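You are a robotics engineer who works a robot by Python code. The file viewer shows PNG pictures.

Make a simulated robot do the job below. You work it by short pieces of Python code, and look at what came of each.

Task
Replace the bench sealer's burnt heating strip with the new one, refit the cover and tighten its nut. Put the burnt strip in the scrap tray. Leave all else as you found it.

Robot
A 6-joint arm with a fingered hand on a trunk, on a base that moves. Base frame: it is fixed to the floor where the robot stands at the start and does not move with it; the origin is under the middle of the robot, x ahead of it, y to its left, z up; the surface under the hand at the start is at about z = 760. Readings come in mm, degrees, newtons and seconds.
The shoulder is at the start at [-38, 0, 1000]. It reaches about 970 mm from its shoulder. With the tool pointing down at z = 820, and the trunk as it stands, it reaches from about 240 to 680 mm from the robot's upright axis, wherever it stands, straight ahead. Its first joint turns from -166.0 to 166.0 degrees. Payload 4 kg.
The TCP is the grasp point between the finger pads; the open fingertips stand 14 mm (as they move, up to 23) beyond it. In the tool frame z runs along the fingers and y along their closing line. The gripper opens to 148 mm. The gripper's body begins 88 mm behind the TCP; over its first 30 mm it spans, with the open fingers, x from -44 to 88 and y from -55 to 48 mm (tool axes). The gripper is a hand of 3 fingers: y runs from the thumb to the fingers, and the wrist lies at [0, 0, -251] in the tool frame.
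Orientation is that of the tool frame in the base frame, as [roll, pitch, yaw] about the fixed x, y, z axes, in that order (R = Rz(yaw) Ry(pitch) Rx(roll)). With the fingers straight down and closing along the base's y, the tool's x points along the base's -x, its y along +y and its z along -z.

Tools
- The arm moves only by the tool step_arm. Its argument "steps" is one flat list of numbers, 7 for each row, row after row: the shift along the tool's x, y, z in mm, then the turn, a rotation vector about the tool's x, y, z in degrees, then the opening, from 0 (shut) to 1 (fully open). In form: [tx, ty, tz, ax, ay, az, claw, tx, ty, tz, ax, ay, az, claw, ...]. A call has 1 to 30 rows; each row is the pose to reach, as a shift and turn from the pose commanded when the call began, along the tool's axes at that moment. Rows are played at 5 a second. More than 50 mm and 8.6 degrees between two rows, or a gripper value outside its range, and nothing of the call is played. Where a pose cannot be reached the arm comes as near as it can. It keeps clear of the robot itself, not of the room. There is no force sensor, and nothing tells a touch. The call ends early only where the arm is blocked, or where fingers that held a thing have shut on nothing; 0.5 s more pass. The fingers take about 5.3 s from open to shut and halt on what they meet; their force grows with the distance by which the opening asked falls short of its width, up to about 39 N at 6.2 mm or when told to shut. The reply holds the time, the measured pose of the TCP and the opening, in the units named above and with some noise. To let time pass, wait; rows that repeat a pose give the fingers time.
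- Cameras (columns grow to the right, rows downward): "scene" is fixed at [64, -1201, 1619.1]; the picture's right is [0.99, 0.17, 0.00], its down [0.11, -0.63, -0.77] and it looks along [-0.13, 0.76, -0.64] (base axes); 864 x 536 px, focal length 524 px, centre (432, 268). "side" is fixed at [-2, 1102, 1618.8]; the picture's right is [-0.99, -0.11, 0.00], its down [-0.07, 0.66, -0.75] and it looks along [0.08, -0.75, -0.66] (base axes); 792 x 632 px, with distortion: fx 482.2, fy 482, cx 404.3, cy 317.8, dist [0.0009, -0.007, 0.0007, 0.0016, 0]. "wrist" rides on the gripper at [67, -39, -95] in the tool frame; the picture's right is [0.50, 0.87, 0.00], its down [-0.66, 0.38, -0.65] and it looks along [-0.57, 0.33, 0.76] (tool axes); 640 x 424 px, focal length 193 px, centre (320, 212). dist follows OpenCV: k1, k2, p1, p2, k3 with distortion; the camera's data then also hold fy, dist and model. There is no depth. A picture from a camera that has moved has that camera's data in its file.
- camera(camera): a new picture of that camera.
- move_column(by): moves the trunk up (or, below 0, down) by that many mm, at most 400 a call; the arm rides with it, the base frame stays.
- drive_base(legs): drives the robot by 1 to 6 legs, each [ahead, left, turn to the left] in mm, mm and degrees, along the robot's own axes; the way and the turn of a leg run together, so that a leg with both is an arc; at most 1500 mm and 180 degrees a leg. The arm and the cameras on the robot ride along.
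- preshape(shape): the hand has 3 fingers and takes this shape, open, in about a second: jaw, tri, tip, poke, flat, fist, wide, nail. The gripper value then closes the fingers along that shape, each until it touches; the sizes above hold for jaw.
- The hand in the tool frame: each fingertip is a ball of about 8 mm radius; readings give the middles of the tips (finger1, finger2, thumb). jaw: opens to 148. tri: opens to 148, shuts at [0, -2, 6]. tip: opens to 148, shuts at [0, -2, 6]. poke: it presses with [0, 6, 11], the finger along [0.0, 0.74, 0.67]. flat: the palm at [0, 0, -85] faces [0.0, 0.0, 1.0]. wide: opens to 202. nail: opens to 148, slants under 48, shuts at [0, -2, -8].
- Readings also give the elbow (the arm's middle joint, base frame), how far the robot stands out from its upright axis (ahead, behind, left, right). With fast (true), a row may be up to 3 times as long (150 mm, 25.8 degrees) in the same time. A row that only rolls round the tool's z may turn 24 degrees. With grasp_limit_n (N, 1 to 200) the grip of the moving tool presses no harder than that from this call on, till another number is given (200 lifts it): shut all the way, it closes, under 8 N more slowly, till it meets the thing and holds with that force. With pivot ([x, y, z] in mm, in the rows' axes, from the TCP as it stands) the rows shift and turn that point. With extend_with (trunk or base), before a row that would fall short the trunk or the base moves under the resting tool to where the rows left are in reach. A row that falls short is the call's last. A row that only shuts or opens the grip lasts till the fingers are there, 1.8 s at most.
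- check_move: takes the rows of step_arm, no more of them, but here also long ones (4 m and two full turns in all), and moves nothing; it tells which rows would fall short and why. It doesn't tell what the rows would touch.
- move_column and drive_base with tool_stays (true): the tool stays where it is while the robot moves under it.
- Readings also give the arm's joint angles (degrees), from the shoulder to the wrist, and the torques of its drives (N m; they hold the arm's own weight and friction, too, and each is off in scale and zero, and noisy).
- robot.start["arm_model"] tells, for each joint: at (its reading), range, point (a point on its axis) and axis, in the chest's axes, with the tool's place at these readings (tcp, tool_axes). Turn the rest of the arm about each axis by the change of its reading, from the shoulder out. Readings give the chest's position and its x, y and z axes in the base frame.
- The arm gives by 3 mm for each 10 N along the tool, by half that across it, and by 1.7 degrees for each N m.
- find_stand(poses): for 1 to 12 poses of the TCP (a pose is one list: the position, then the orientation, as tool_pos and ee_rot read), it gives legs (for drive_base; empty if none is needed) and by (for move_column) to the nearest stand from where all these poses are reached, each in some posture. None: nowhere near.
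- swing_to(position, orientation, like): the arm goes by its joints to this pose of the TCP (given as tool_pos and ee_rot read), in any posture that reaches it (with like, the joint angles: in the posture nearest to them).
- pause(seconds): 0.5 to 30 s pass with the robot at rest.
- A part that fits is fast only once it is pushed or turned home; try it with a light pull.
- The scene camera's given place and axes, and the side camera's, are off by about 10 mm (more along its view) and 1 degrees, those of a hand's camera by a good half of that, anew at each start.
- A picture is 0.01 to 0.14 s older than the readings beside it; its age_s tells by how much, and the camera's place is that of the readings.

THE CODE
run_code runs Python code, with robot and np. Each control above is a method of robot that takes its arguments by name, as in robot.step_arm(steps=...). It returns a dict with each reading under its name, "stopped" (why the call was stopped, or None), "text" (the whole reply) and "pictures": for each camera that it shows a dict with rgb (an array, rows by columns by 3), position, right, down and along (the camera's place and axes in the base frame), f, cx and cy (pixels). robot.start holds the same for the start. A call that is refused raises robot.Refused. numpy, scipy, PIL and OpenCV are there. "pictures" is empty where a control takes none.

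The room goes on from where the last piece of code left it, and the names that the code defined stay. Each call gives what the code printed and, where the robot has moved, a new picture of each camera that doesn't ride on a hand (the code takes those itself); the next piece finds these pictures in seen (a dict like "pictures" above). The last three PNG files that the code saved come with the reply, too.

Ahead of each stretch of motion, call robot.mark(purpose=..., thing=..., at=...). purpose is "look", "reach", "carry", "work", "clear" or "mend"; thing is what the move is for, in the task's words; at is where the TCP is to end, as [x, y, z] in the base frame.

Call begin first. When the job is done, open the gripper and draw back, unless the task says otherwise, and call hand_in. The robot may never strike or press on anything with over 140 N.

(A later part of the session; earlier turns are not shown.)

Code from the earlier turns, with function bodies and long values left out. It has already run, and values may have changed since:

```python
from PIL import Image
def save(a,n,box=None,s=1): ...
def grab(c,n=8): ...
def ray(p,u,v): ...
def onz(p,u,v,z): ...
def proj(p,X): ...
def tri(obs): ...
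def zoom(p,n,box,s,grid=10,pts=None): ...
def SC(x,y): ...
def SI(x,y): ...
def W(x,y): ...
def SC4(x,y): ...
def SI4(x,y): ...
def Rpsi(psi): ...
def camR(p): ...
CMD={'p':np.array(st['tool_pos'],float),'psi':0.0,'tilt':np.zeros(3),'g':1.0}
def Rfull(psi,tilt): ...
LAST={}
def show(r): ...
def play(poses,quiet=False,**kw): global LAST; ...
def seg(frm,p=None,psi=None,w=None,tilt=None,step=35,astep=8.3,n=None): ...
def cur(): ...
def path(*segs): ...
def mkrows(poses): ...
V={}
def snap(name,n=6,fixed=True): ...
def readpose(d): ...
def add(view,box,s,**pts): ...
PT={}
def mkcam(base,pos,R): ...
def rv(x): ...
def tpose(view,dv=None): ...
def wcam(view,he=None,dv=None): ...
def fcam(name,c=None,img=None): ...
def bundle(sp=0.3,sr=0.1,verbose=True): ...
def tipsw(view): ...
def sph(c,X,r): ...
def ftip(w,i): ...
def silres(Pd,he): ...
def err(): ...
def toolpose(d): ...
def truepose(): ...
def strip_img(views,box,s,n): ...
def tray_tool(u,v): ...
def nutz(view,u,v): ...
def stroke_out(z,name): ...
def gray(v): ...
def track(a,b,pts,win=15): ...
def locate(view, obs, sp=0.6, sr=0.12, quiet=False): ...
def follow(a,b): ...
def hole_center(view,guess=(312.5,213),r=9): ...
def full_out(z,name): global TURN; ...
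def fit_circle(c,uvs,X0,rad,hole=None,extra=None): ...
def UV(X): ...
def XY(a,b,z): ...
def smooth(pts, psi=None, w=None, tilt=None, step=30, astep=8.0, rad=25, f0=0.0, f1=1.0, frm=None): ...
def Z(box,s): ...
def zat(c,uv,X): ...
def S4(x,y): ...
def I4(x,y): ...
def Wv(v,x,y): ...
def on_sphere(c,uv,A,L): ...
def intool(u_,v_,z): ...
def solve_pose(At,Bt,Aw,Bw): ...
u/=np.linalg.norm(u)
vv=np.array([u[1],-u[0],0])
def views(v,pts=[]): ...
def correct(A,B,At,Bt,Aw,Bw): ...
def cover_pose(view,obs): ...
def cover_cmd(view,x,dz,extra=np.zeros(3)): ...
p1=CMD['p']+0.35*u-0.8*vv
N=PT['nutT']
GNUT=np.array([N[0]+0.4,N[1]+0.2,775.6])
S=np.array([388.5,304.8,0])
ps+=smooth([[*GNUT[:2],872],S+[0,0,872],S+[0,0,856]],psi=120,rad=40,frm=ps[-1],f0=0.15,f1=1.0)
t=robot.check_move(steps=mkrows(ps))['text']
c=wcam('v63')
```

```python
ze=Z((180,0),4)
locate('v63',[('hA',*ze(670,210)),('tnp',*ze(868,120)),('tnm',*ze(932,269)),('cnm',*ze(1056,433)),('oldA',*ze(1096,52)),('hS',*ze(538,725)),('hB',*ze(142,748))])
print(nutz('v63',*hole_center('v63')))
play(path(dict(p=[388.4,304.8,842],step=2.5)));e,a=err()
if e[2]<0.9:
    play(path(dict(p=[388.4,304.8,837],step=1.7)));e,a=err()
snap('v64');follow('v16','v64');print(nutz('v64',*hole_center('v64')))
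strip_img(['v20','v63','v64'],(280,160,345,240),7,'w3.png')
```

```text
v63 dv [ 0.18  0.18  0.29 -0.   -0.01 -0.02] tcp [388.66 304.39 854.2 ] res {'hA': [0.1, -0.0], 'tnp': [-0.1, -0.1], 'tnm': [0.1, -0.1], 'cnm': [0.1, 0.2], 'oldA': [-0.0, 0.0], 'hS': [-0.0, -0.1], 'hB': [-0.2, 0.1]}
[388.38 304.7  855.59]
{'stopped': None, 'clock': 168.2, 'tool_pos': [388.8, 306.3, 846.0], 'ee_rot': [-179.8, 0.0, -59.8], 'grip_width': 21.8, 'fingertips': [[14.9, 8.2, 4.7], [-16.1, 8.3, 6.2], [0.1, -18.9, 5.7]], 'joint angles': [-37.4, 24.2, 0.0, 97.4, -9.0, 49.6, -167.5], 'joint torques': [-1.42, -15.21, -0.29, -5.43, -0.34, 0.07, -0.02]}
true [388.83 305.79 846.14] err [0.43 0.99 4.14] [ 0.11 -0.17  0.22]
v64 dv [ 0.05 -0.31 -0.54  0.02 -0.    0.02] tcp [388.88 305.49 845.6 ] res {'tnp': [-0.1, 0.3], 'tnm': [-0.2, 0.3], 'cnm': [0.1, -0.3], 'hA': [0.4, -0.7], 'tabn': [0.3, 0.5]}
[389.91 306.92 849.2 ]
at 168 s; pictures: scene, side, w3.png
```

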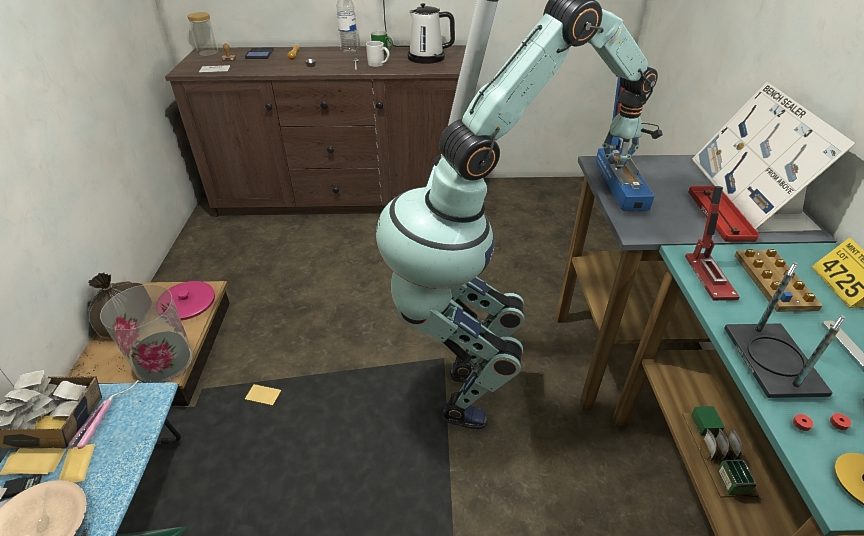

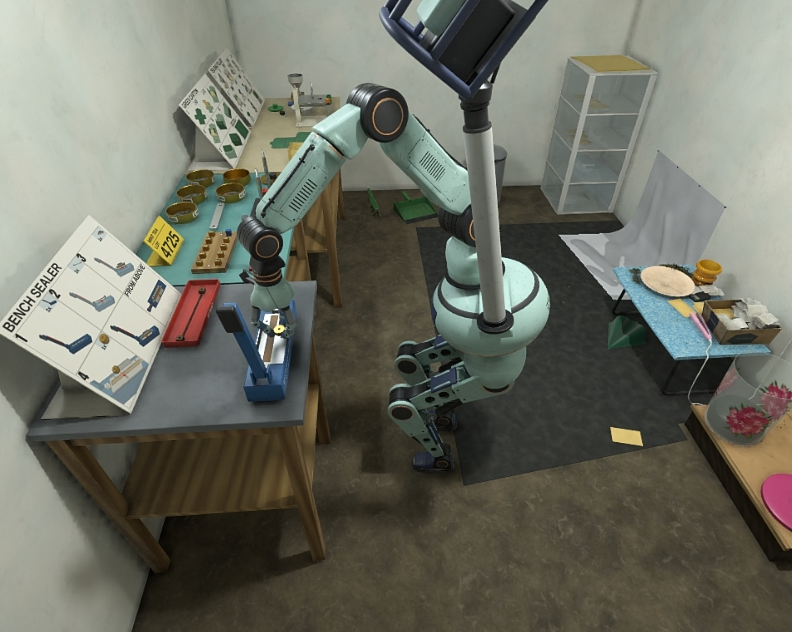

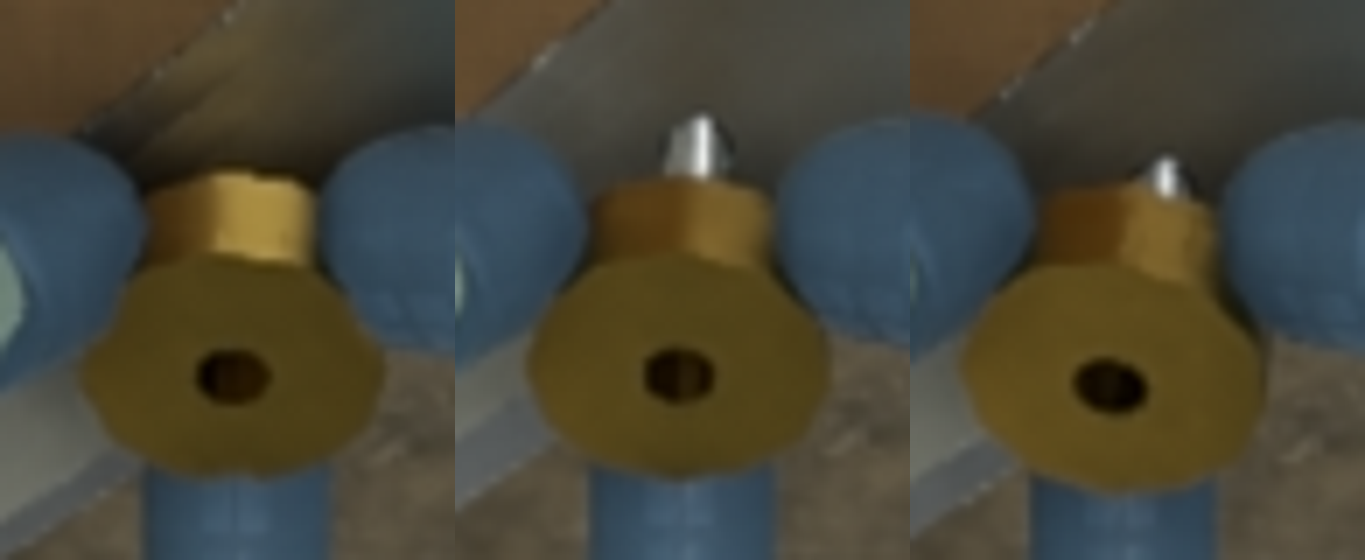

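```python
robot.mark(purpose='mend',thing='nut',at=[388,304,849])
play(path(dict(p=[388.2,304.3,849.5],n=3)));err();snap('v65');follow('v16','v65')
c=wcam('v65')
zoom(c,'w1.png',(275,165,350,240),14,10,[proj(c,[*PT['nut'][:2],z]) for z in (819.3,832.9,835,851)])
zoom(wcam('v64'),'w2.png',(275,165,350,240),14,10,[proj(wcam('v64'),[*PT['nut'][:2],z]) for z in (819.3,832.9,835,851)])
zoom(V['v65']['side'],'si.png',(260,310,300,350),16)
```

```text
{'stopped': None, 'clock': 169.2, 'tool_pos': [388.2, 303.3, 848.5], 'ee_rot': [180.0, 0.0, -59.7], 'grip_width': 20.7, 'fingertips': [[16.0, 8.6, 6.1], [-15.4, 9.1, 6.2], [-0.4, -17.7, 5.7]], 'joint angles': [-37.4, 23.6, 0.0, 97.7, -8.9, 50.0, -167.6], 'joint torques': [-1.72, -23.65, -0.36, -8.64, 0.01, -0.04, 0.0]}
true [388.63 303.13 848.25] err [ 0.43 -1.17 -1.25] [-0.03 -0.02  0.19]
v65 dv [-0.7   0.33 -0.09  0.01  0.01  0.01] tcp [387.93 303.47 848.16] res {'tnp': [-0.4, -0.0], 'tnm': [0.1, 0.6], 'cnm': [0.1, -0.2], 'hA': [0.3, -0.5], 'tabn': [0.1, 0.9]}
at 169 s; pictures: scene, side, w1.png, w2.png, si.png
```

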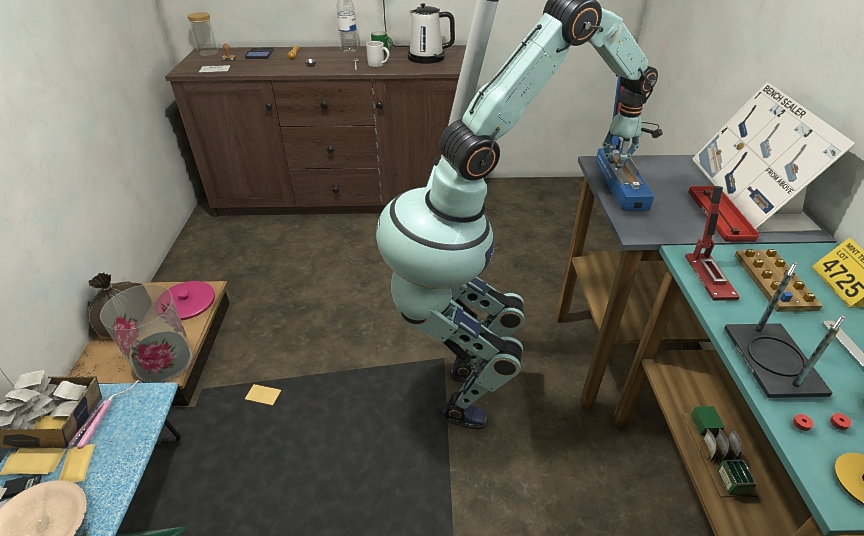

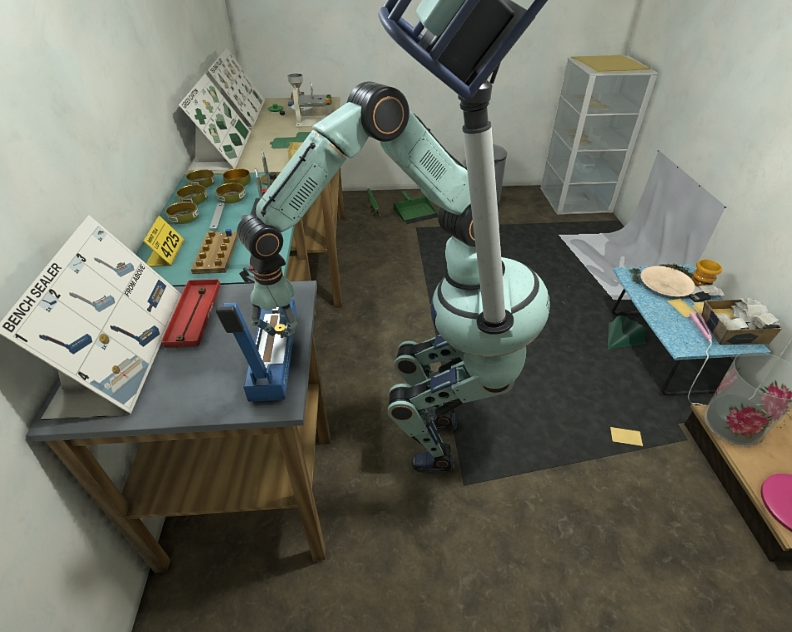

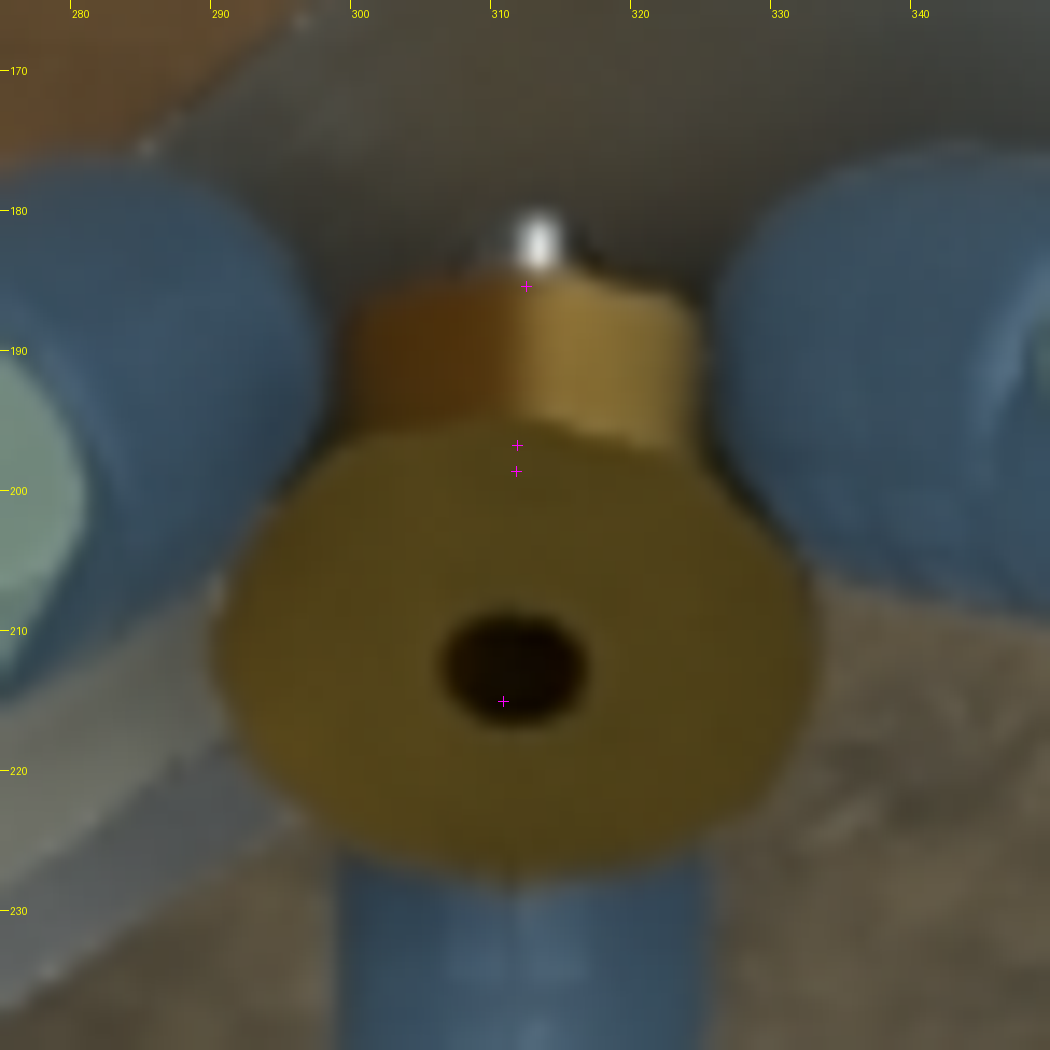

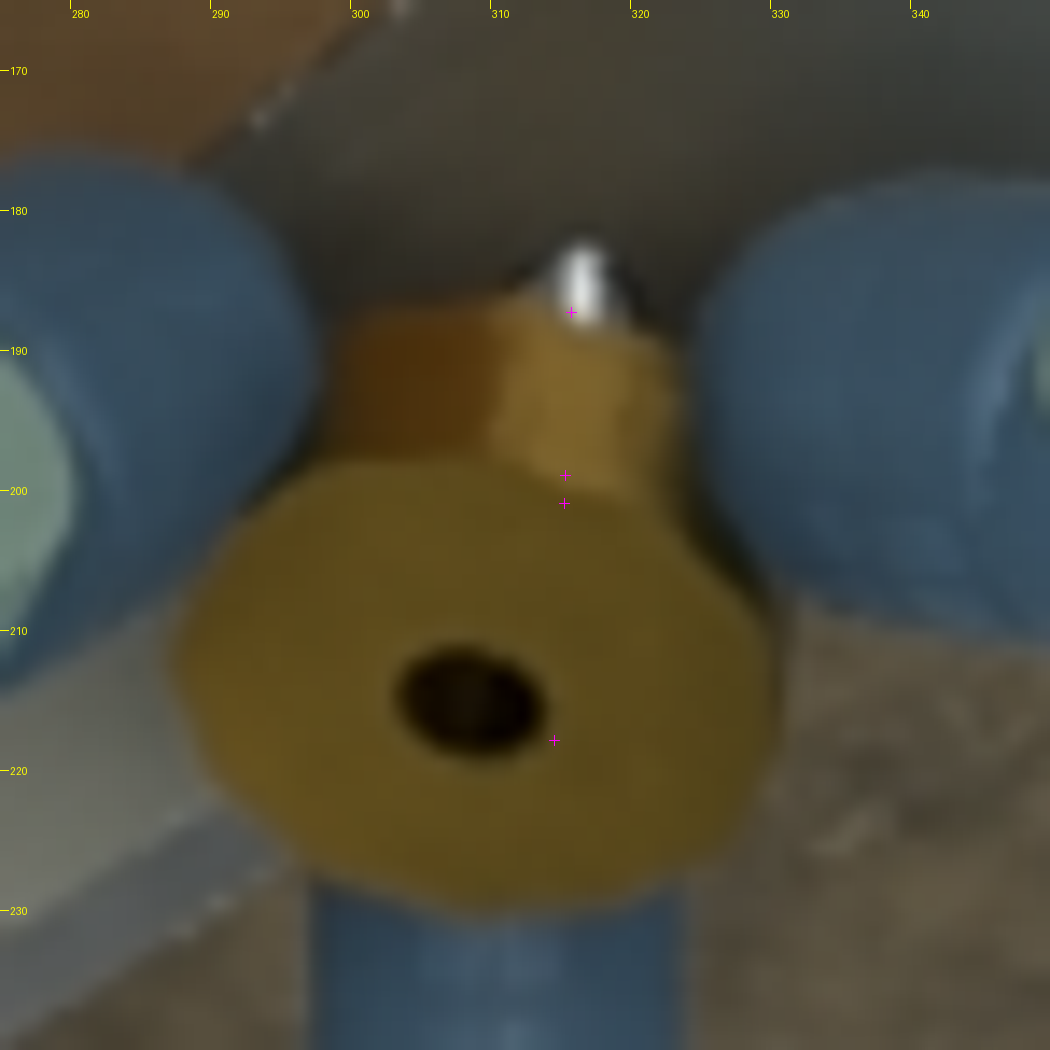

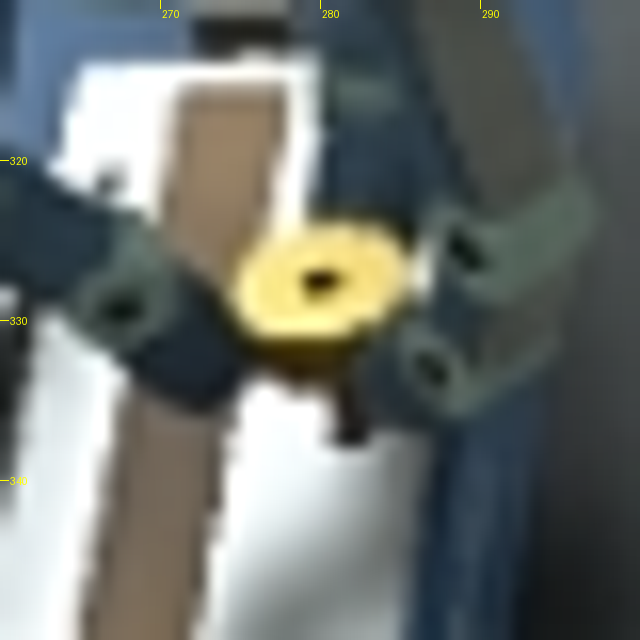

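```python
snap('v66')
Image.fromarray(V['v66']['wrist']['rgb']).resize((1280,848),Image.BICUBIC).save('a.png')
zoom(V['v66']['wrist'],'b.png',(250,160,390,280),7)
follow('v16','v66')
print(hole_center('v66'))
```

```text
v66 dv [-0.73  0.33 -0.07  0.01  0.01  0.01] tcp [387.9  303.46 848.18] res {'tnp': [-0.4, 0.1], 'tnm': [-0.0, 0.4], 'cnm': [0.2, -0.2], 'hA': [0.3, -0.5], 'tabn': [0.1, 0.9]}
(311.8707221548413, 212.8412750151607)
at 169 s; pictures: a.png, b.png
```

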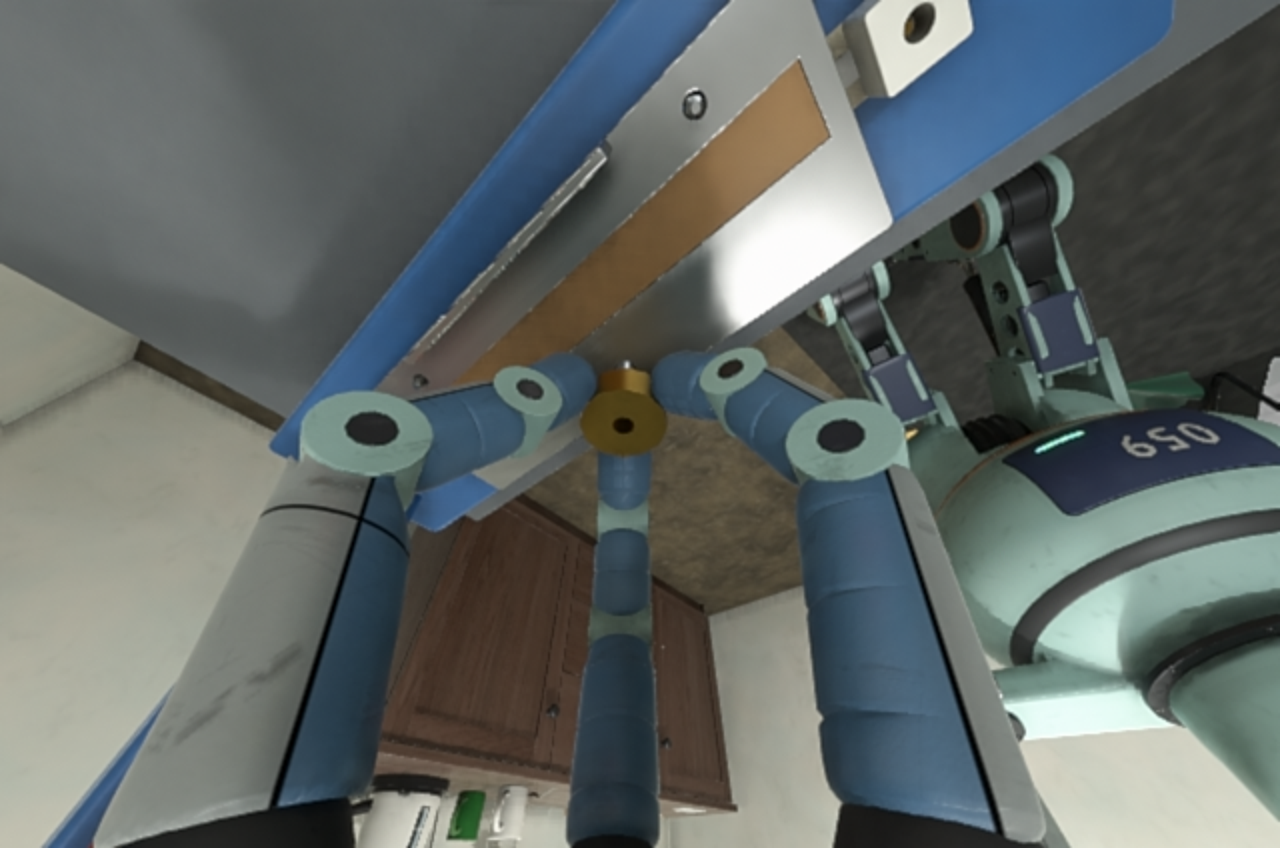

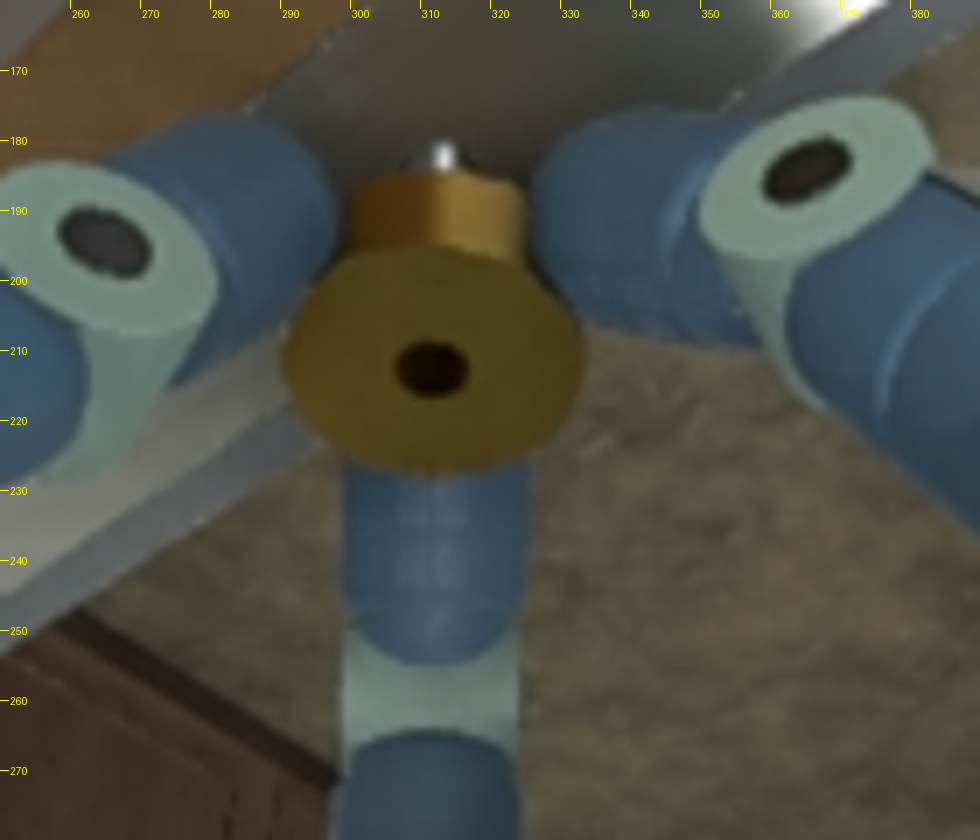

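```python
robot.mark(purpose='carry',thing='nut',at=[388.1,304.1,837.5])
r=play(path(dict(p=[388.1,304.1,845.0],psi=120,w=0,n=3)))
err()
snap('v67',fixed=False)
follow('v16','v67')
print(hole_center('v67'))
strip_img(['v66','v67'],(270,165,355,245),7,'b.png')
```

```text
{'stopped': None, 'clock': 170.2, 'tool_pos': [387.0, 303.9, 844.5], 'ee_rot': [180.0, 0.0, -59.7], 'grip_width': 20.3, 'fingertips': [[16.0, 8.6, 6.1], [-15.2, 9.3, 5.9], [-0.4, -17.7, 5.7]], 'joint angles': [-37.3, 24.0, 0.0, 97.8, -9.0, 49.5, -167.5], 'joint torques': [-1.29, -22.27, -0.03, -8.57, 0.05, -0.29, -0.07]}
true [387.46 303.29 844.97] err [-0.64 -0.81 -0.03] [-0.03  0.04  0.22]
v67 dv [ 0.1   0.31 -0.3   0.02 -0.01  0.03] tcp [387.55 303.6  844.67] res {'tnp': [-0.1, 0.1], 'tnm': [0.0, 0.5], 'cnm': [-0.0, -0.3], 'hA': [0.1, -0.6], 'tabn': [-0.0, 0.6]}
(312.1923359337, 212.94160165749992)
at 170 s; pictures: scene, side, b.png
```

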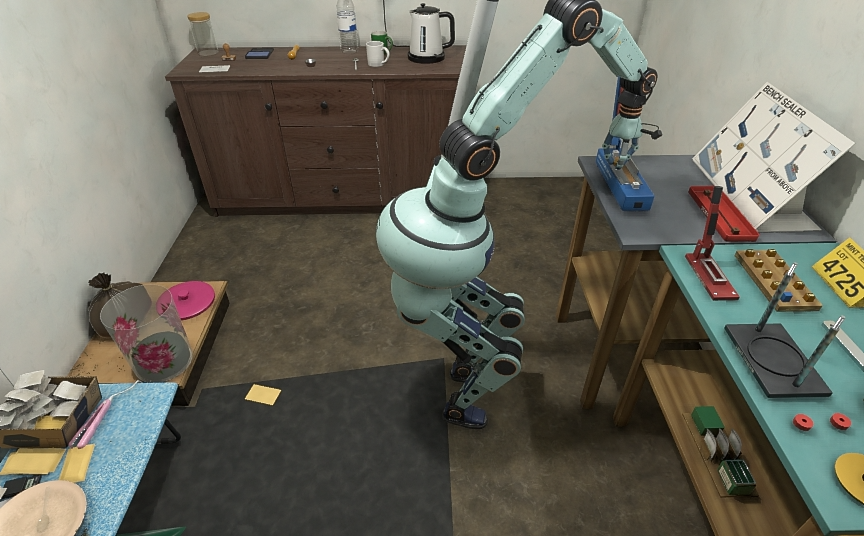

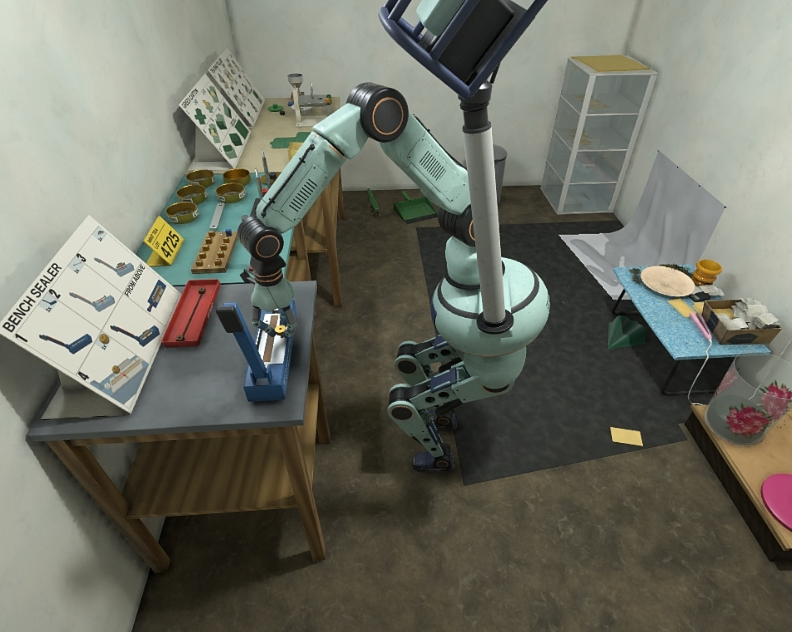

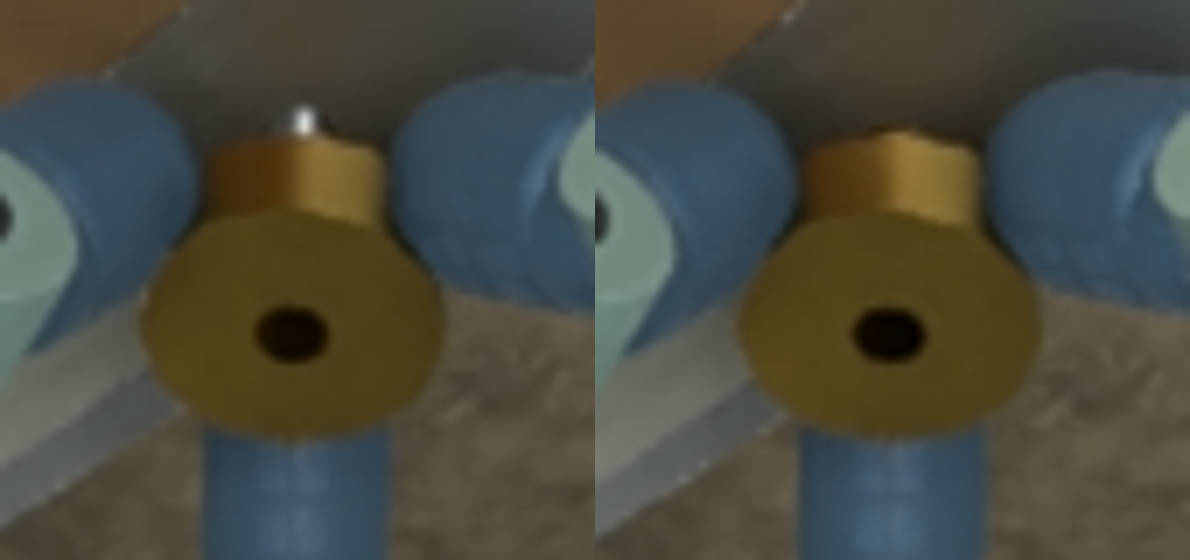

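```python
r=play(path(dict(p=[388.1,304.1,840.5],psi=120,w=0,n=3)))
err()
snap('v68',fixed=False)
follow('v16','v68')
h=hole_center('v68');print(h,nutz('v68',*h))
strip_img(['v67','v68'],(270,165,355,245),7,'b.png')
```

```text
{'stopped': None, 'clock': 171.3, 'tool_pos': [387.8, 305.5, 840.0], 'ee_rot': [180.0, 0.0, -59.7], 'grip_width': 20.3, 'fingertips': [[16.0, 8.6, 6.1], [-15.2, 9.3, 5.9], [-0.4, -17.7, 5.7]], 'joint angles': [-37.3, 24.5, 0.0, 97.8, -9.1, 49.0, -167.4], 'joint torques': [-1.69, -23.2, -0.68, -9.18, 0.02, -0.46, -0.03]}
true [388.54 305.27 839.99] err [ 0.44  1.17 -0.51] [-0.02 -0.04  0.23]
v68 dv [-0.48 -0.65  0.02 -0.01 -0.    0.  ] tcp [388.06 304.61 840.01] res {'tnp': [-0.0, 0.2], 'tnm': [-0.0, 0.3], 'cnm': [0.1, -0.3], 'hA': [0.2, -0.3], 'tabn': [0.0, 0.6]}
(312.3620145631068, 212.95019215210357) [388.14 304.33 841.44]
at 171 s; pictures: scene, side, b.png
```

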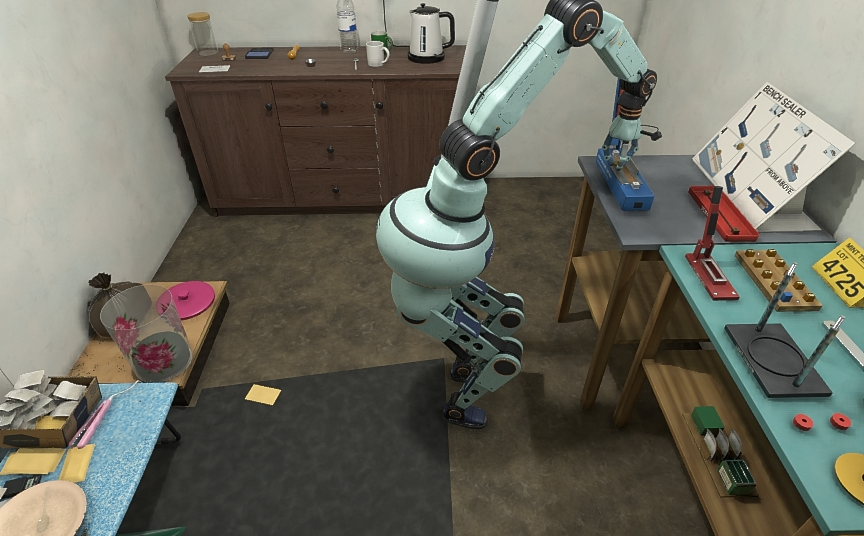

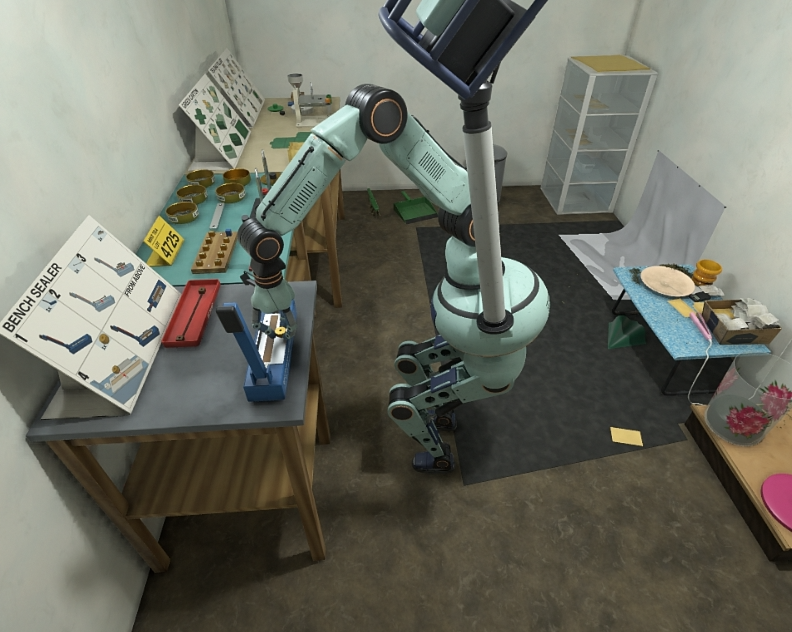

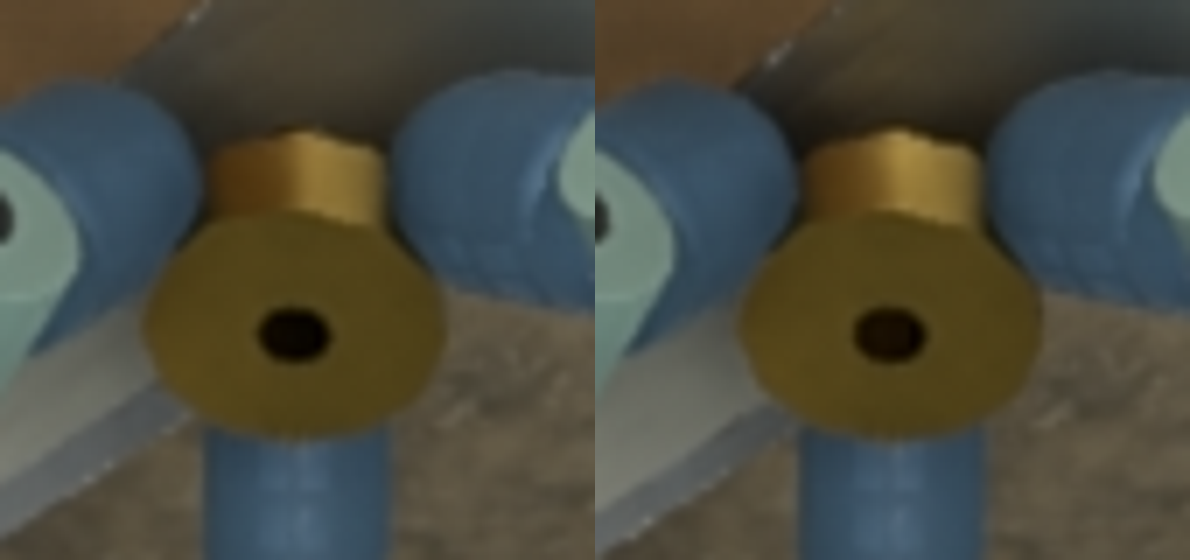

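```python
r=play(path(dict(p=[388.1,304.1,837.2],psi=120,w=0,n=2)))
err()
snap('v69',fixed=False)
follow('v16','v69')
h=hole_center('v69');print(h,nutz('v69',*h))
strip_img(['v68','v69'],(270,165,355,245),7,'b.png')
```

```text
{'stopped': None, 'clock': 172.1, 'tool_pos': [387.9, 304.5, 838.4], 'ee_rot': [180.0, 0.0, -59.7], 'grip_width': 20.6, 'fingertips': [[16.0, 8.6, 6.1], [-15.2, 9.3, 5.9], [-0.4, -17.7, 5.7]], 'joint angles': [-37.2, 24.7, 0.0, 98.0, -9.1, 48.6, -167.4], 'joint torques': [-1.52, -21.61, 0.46, -7.42, 0.14, -0.4, -0.07]}
true [387.83 304.51 838.18] err [-0.27  0.41  0.98] [ 0.01 -0.02  0.19]
v69 dv [ 0.33 -0.35 -0.3   0.01 -0.01  0.04] tcp [388.16 304.16 837.88] res {'tnp': [-0.1, -0.0], 'tnm': [-0.1, 0.3], 'cnm': [0.0, -0.3], 'hA': [0.2, -0.4], 'tabn': [0.1, 0.7]}
(312.13492960886737, 213.81233543551195) [388.02 304.15 839.7 ]
at 172 s; pictures: scene, side, b.png
```

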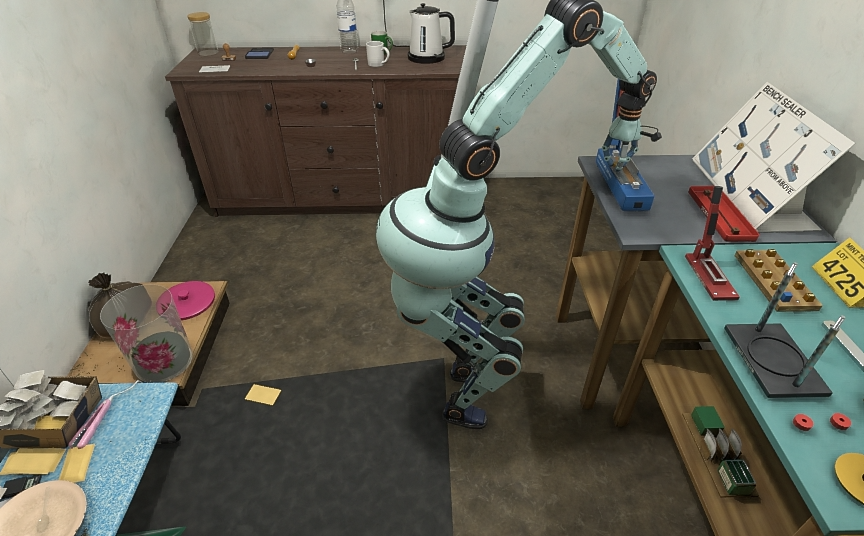

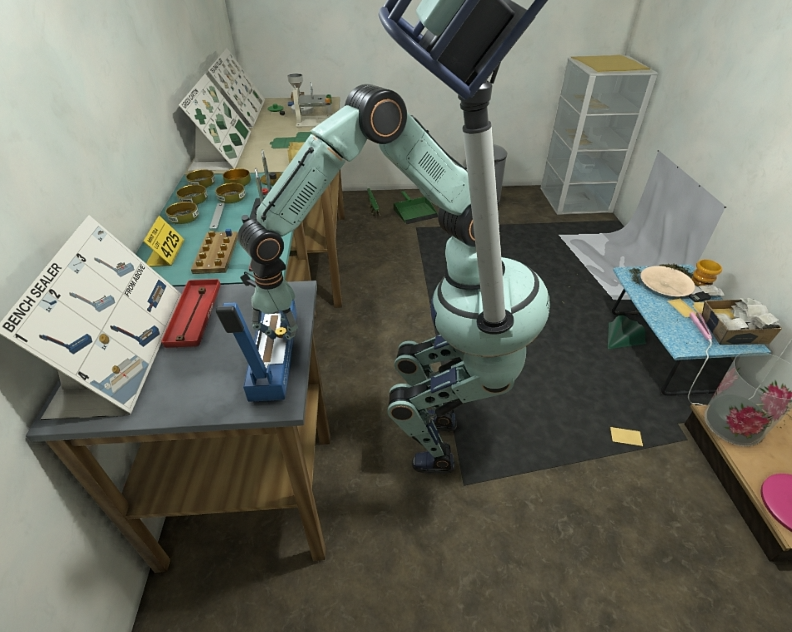

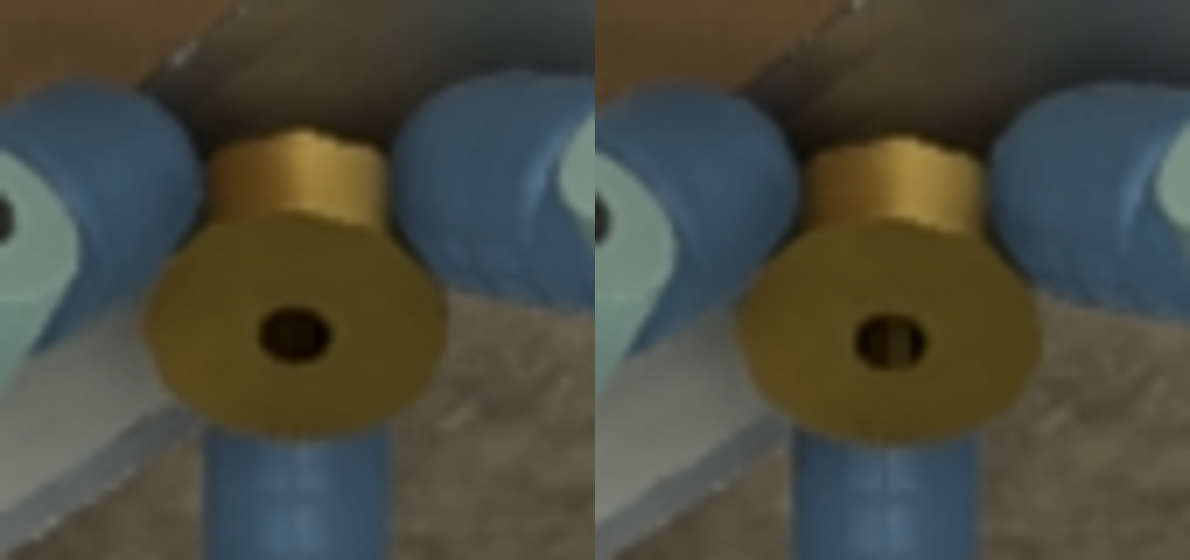

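```python
robot.mark(purpose='work',thing='nut',at=[388.3,304.4,836.4])
P=path(dict(p=[388.3,304.4,836.4],psi=-215,w=0,n=17))
print(robot.check_move(steps=mkrows(P))['text'][:300])
r=play(P,grasp_limit_n=12)
err()
snap('v70',fixed=False)
follow('v5','v70')
h=hole_center('v70');print(h,nutz('v70',*h))
strip_img(['v69','v70'],(270,165,355,245),7,'b.png')
```

```text
every row is in reach
fingertips at the last pose, as now bent (base frame): [[396.0, 288.0, 830.0], [369.0, 306.0, 830.0], [398.0, 319.0, 830.0]]
{'stopped': None, 'clock': 175.9, 'tool_pos': [387.1, 304.6, 836.4], 'ee_rot': [179.9, 0.2, -35.2], 'grip_width': 21.0, 'fingertips': [[16.0, 8.6, 6.1], [-14.8, 8.5, 5.7], [0.0, -17.5, 5.0]], 'joint angles': [-37.2, 24.8, 0.0, 97.9, -8.9, 48.7, 167.8], 'joint torques': [-2.29, -21.49, -0.25, -6.92, 0.58, 0.32, 0.01]}
true [387.73 304.46 836.9 ] err [-0.57  0.06  0.5 ] [ 0.08  0.18 -0.26]
v70 dv [ 0.39 -0.1  -0.78 -0.09 -0.03 -0.07] tcp [388.12 304.36 836.12] res {'oldA': [0.4, -0.0], 'cnp': [0.0, 0.3], 'tnp': [0.2, -4.2], 'tnm': [-0.2, 0.5], 'cnm': [-2.8, 0.5], 'bnm': [2.3, -0.9], 'tabn': [-0.1, 0.6], 'nut': [0.2, -2.3], 'hA': [-0.3, 0.4]}
(312.5617507204611, 213.51738952929875) [387.98 304.05 837.69]
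at 176 s; pictures: scene, side, b.png
```

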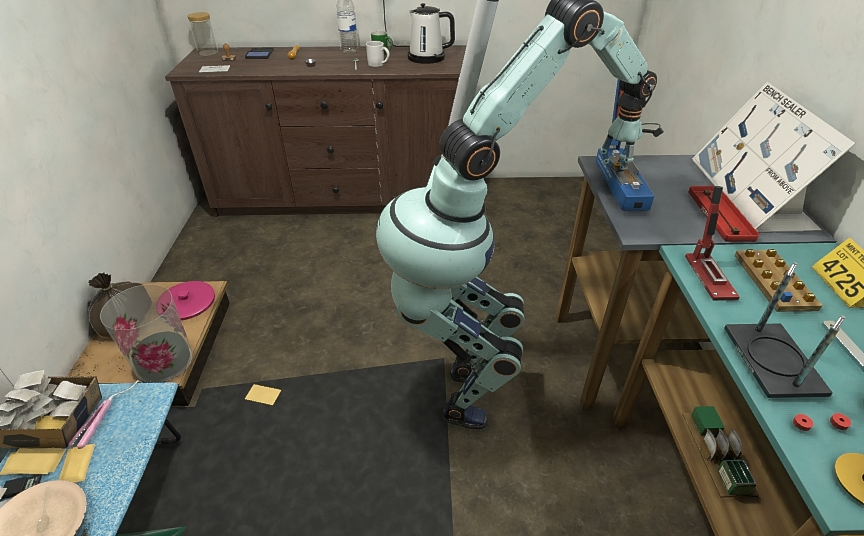

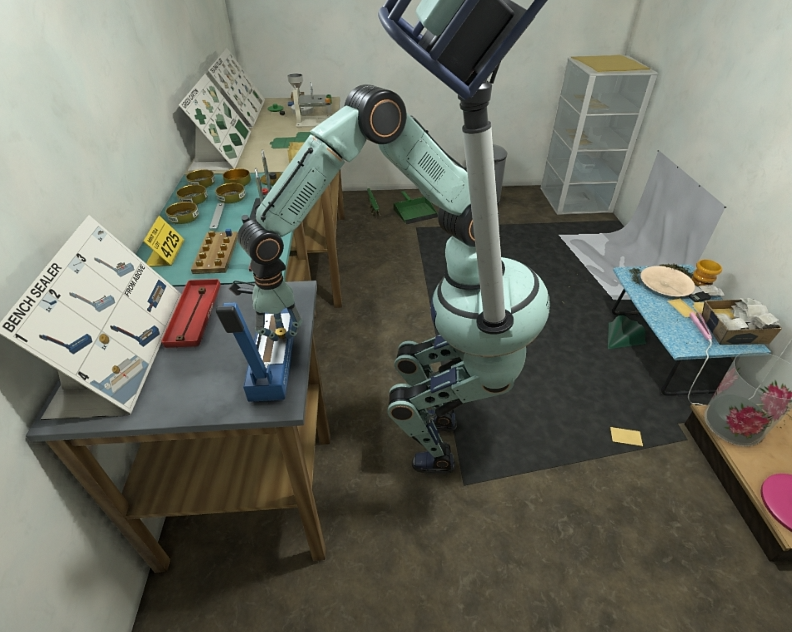

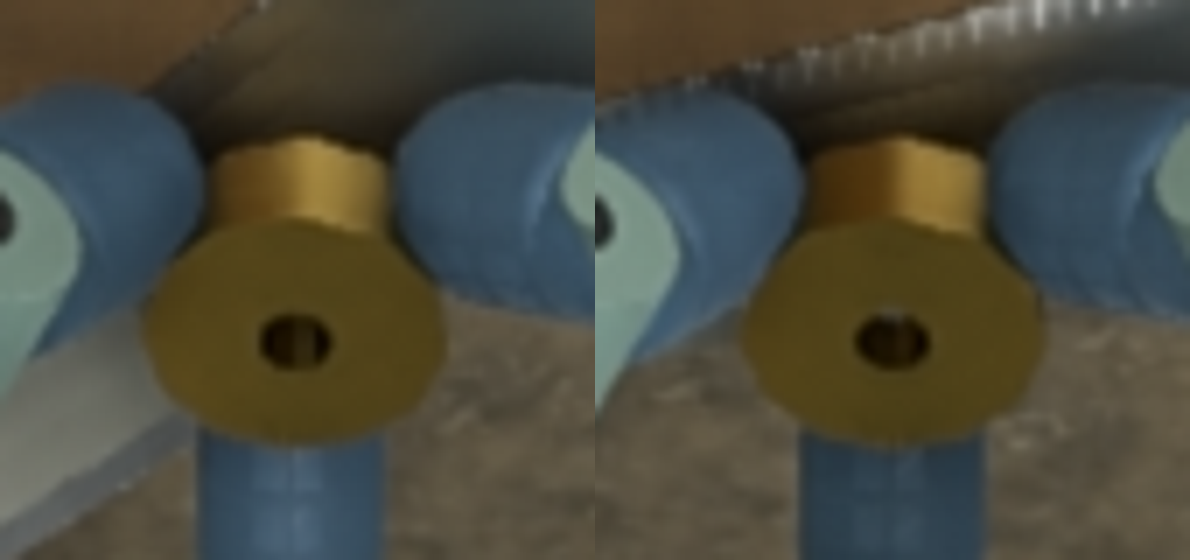

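```python
def radii(r): return [round(float(np.hypot(*t[:2])),1) for t in r['fingertips']]
C=[388.3,304.4]
def windback(zg,psi=120):
    robot.mark(purpose='reach',thing='nut',at=[*C,zg])
    r=play(path(dict(p=CMD['p'],psi=CMD['psi'],w=42,n=1)),quiet=True)
    print('open',r['grip_width'],radii(r))
    if min(radii(r))<24.5: return None
    p0=CMD['psi']; n=int(np.ceil(abs(psi-p0)/21.0)); d=(psi-p0)/n
    P=path(dict(p=[*C,842],psi=p0+2*d,w=42,n=2),dict(p=[*C,842],psi=psi-2*d,w=42,n=n-4),dict(p=[*C,zg],psi=psi,w=42,n=2))
    r=play(P); return r
r=windback(837.8)
if r:
    err(); snap('v71',fixed=False); follow('v16','v71')
    h=hole_center('v71');print(h,nutz('v71',*h))
    strip_img(['v70','v71'],(270,165,355,245),7,'b.png')
```

```text
open 43.1 [29.7, 30.2, 29.1]
Traceback (most recent call last):
  File "code87", line 11, in <module>
    r=windback(837.8)
  File "code87", line 10, in windback
    r=play(P); return r
  File "code5", line 28, in play
    r=robot.step_arm(steps=mkrows(ch),**kw)
Refused: row 1 steps farther than a row can; nothing moved
at 177 s; pictures: scene, side
```

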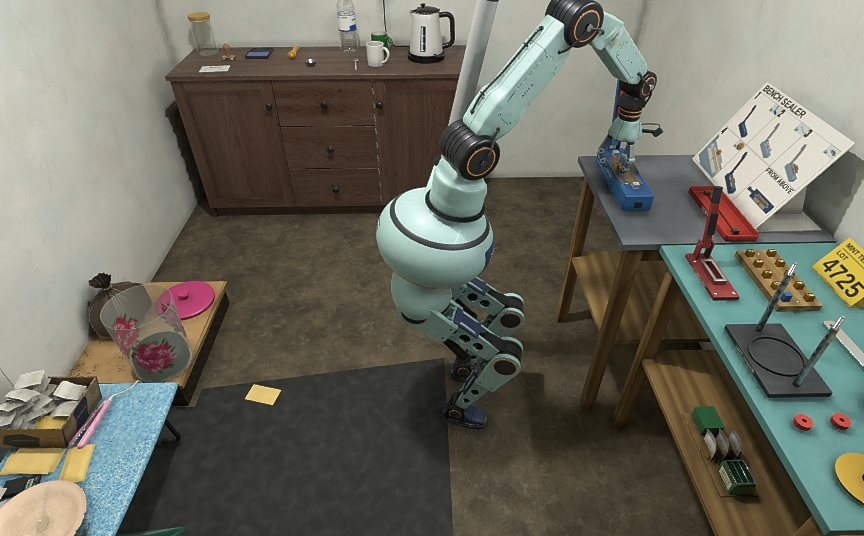

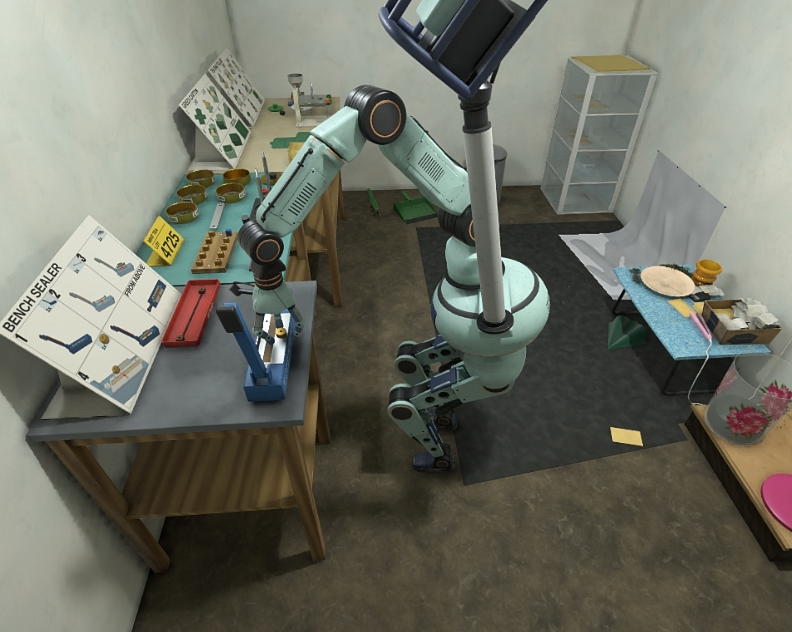

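```python
def windback(zg,psi=120,opened=False):
    robot.mark(purpose='reach',thing='nut',at=[*C,zg])
    if not opened:
        r=play(path(dict(p=CMD['p'],psi=CMD['psi'],w=42,n=1)),quiet=True)
        print('open',r['grip_width'],radii(r))
        if min(radii(r))<24.5: return None
    p0=CMD['psi']; n=int(np.ceil((abs(psi-p0)-16)/22.0))
    P=path(dict(p=[*C,842],psi=p0+8,w=42,n=1),dict(p=[*C,842],psi=psi-8,w=42,n=n),dict(p=[*C,zg],psi=psi,w=42,n=1))
    r=play(P); return r
r=windback(837.8,opened=True)
if r:
    err(); snap('v71',fixed=False); follow('v16','v71')
    h=hole_center('v71');print(h,nutz('v71',*h))
    strip_img(['v70','v71'],(270,165,355,245),7,'b.png')
```

```text
{'stopped': None, 'clock': 181.0, 'tool_pos': [386.9, 303.1, 836.3], 'ee_rot': [-180.0, -0.1, -60.0], 'grip_width': 42.5, 'fingertips': [[25.4, 14.3, 7.0], [-26.0, 15.3, 6.0], [-1.0, -29.1, 6.1]], 'joint angles': [-37.2, 24.7, 0.0, 98.3, -9.1, 48.4, -167.3], 'joint torques': [-1.2, -22.06, 0.39, -8.96, 0.19, -0.26, -0.03]}
true [387.62 303.71 836.41] err [-0.68 -0.69 -1.39] [-0.03 -0.07 -0.05]
v71 dv [-0.06 -0.19 -0.05 -0.   -0.    0.04] tcp [387.56 303.52 836.37] res {'tnp': [-0.0, 0.3], 'tnm': [-0.1, 0.2], 'cnm': [0.2, -0.3], 'hA': [-0.0, -0.4], 'tabn': [-0.2, 0.5]}
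(310.7087386284115, 213.6181449731747) [388.01 304.13 838.28]
at 181 s; pictures: scene, side, b.png
```

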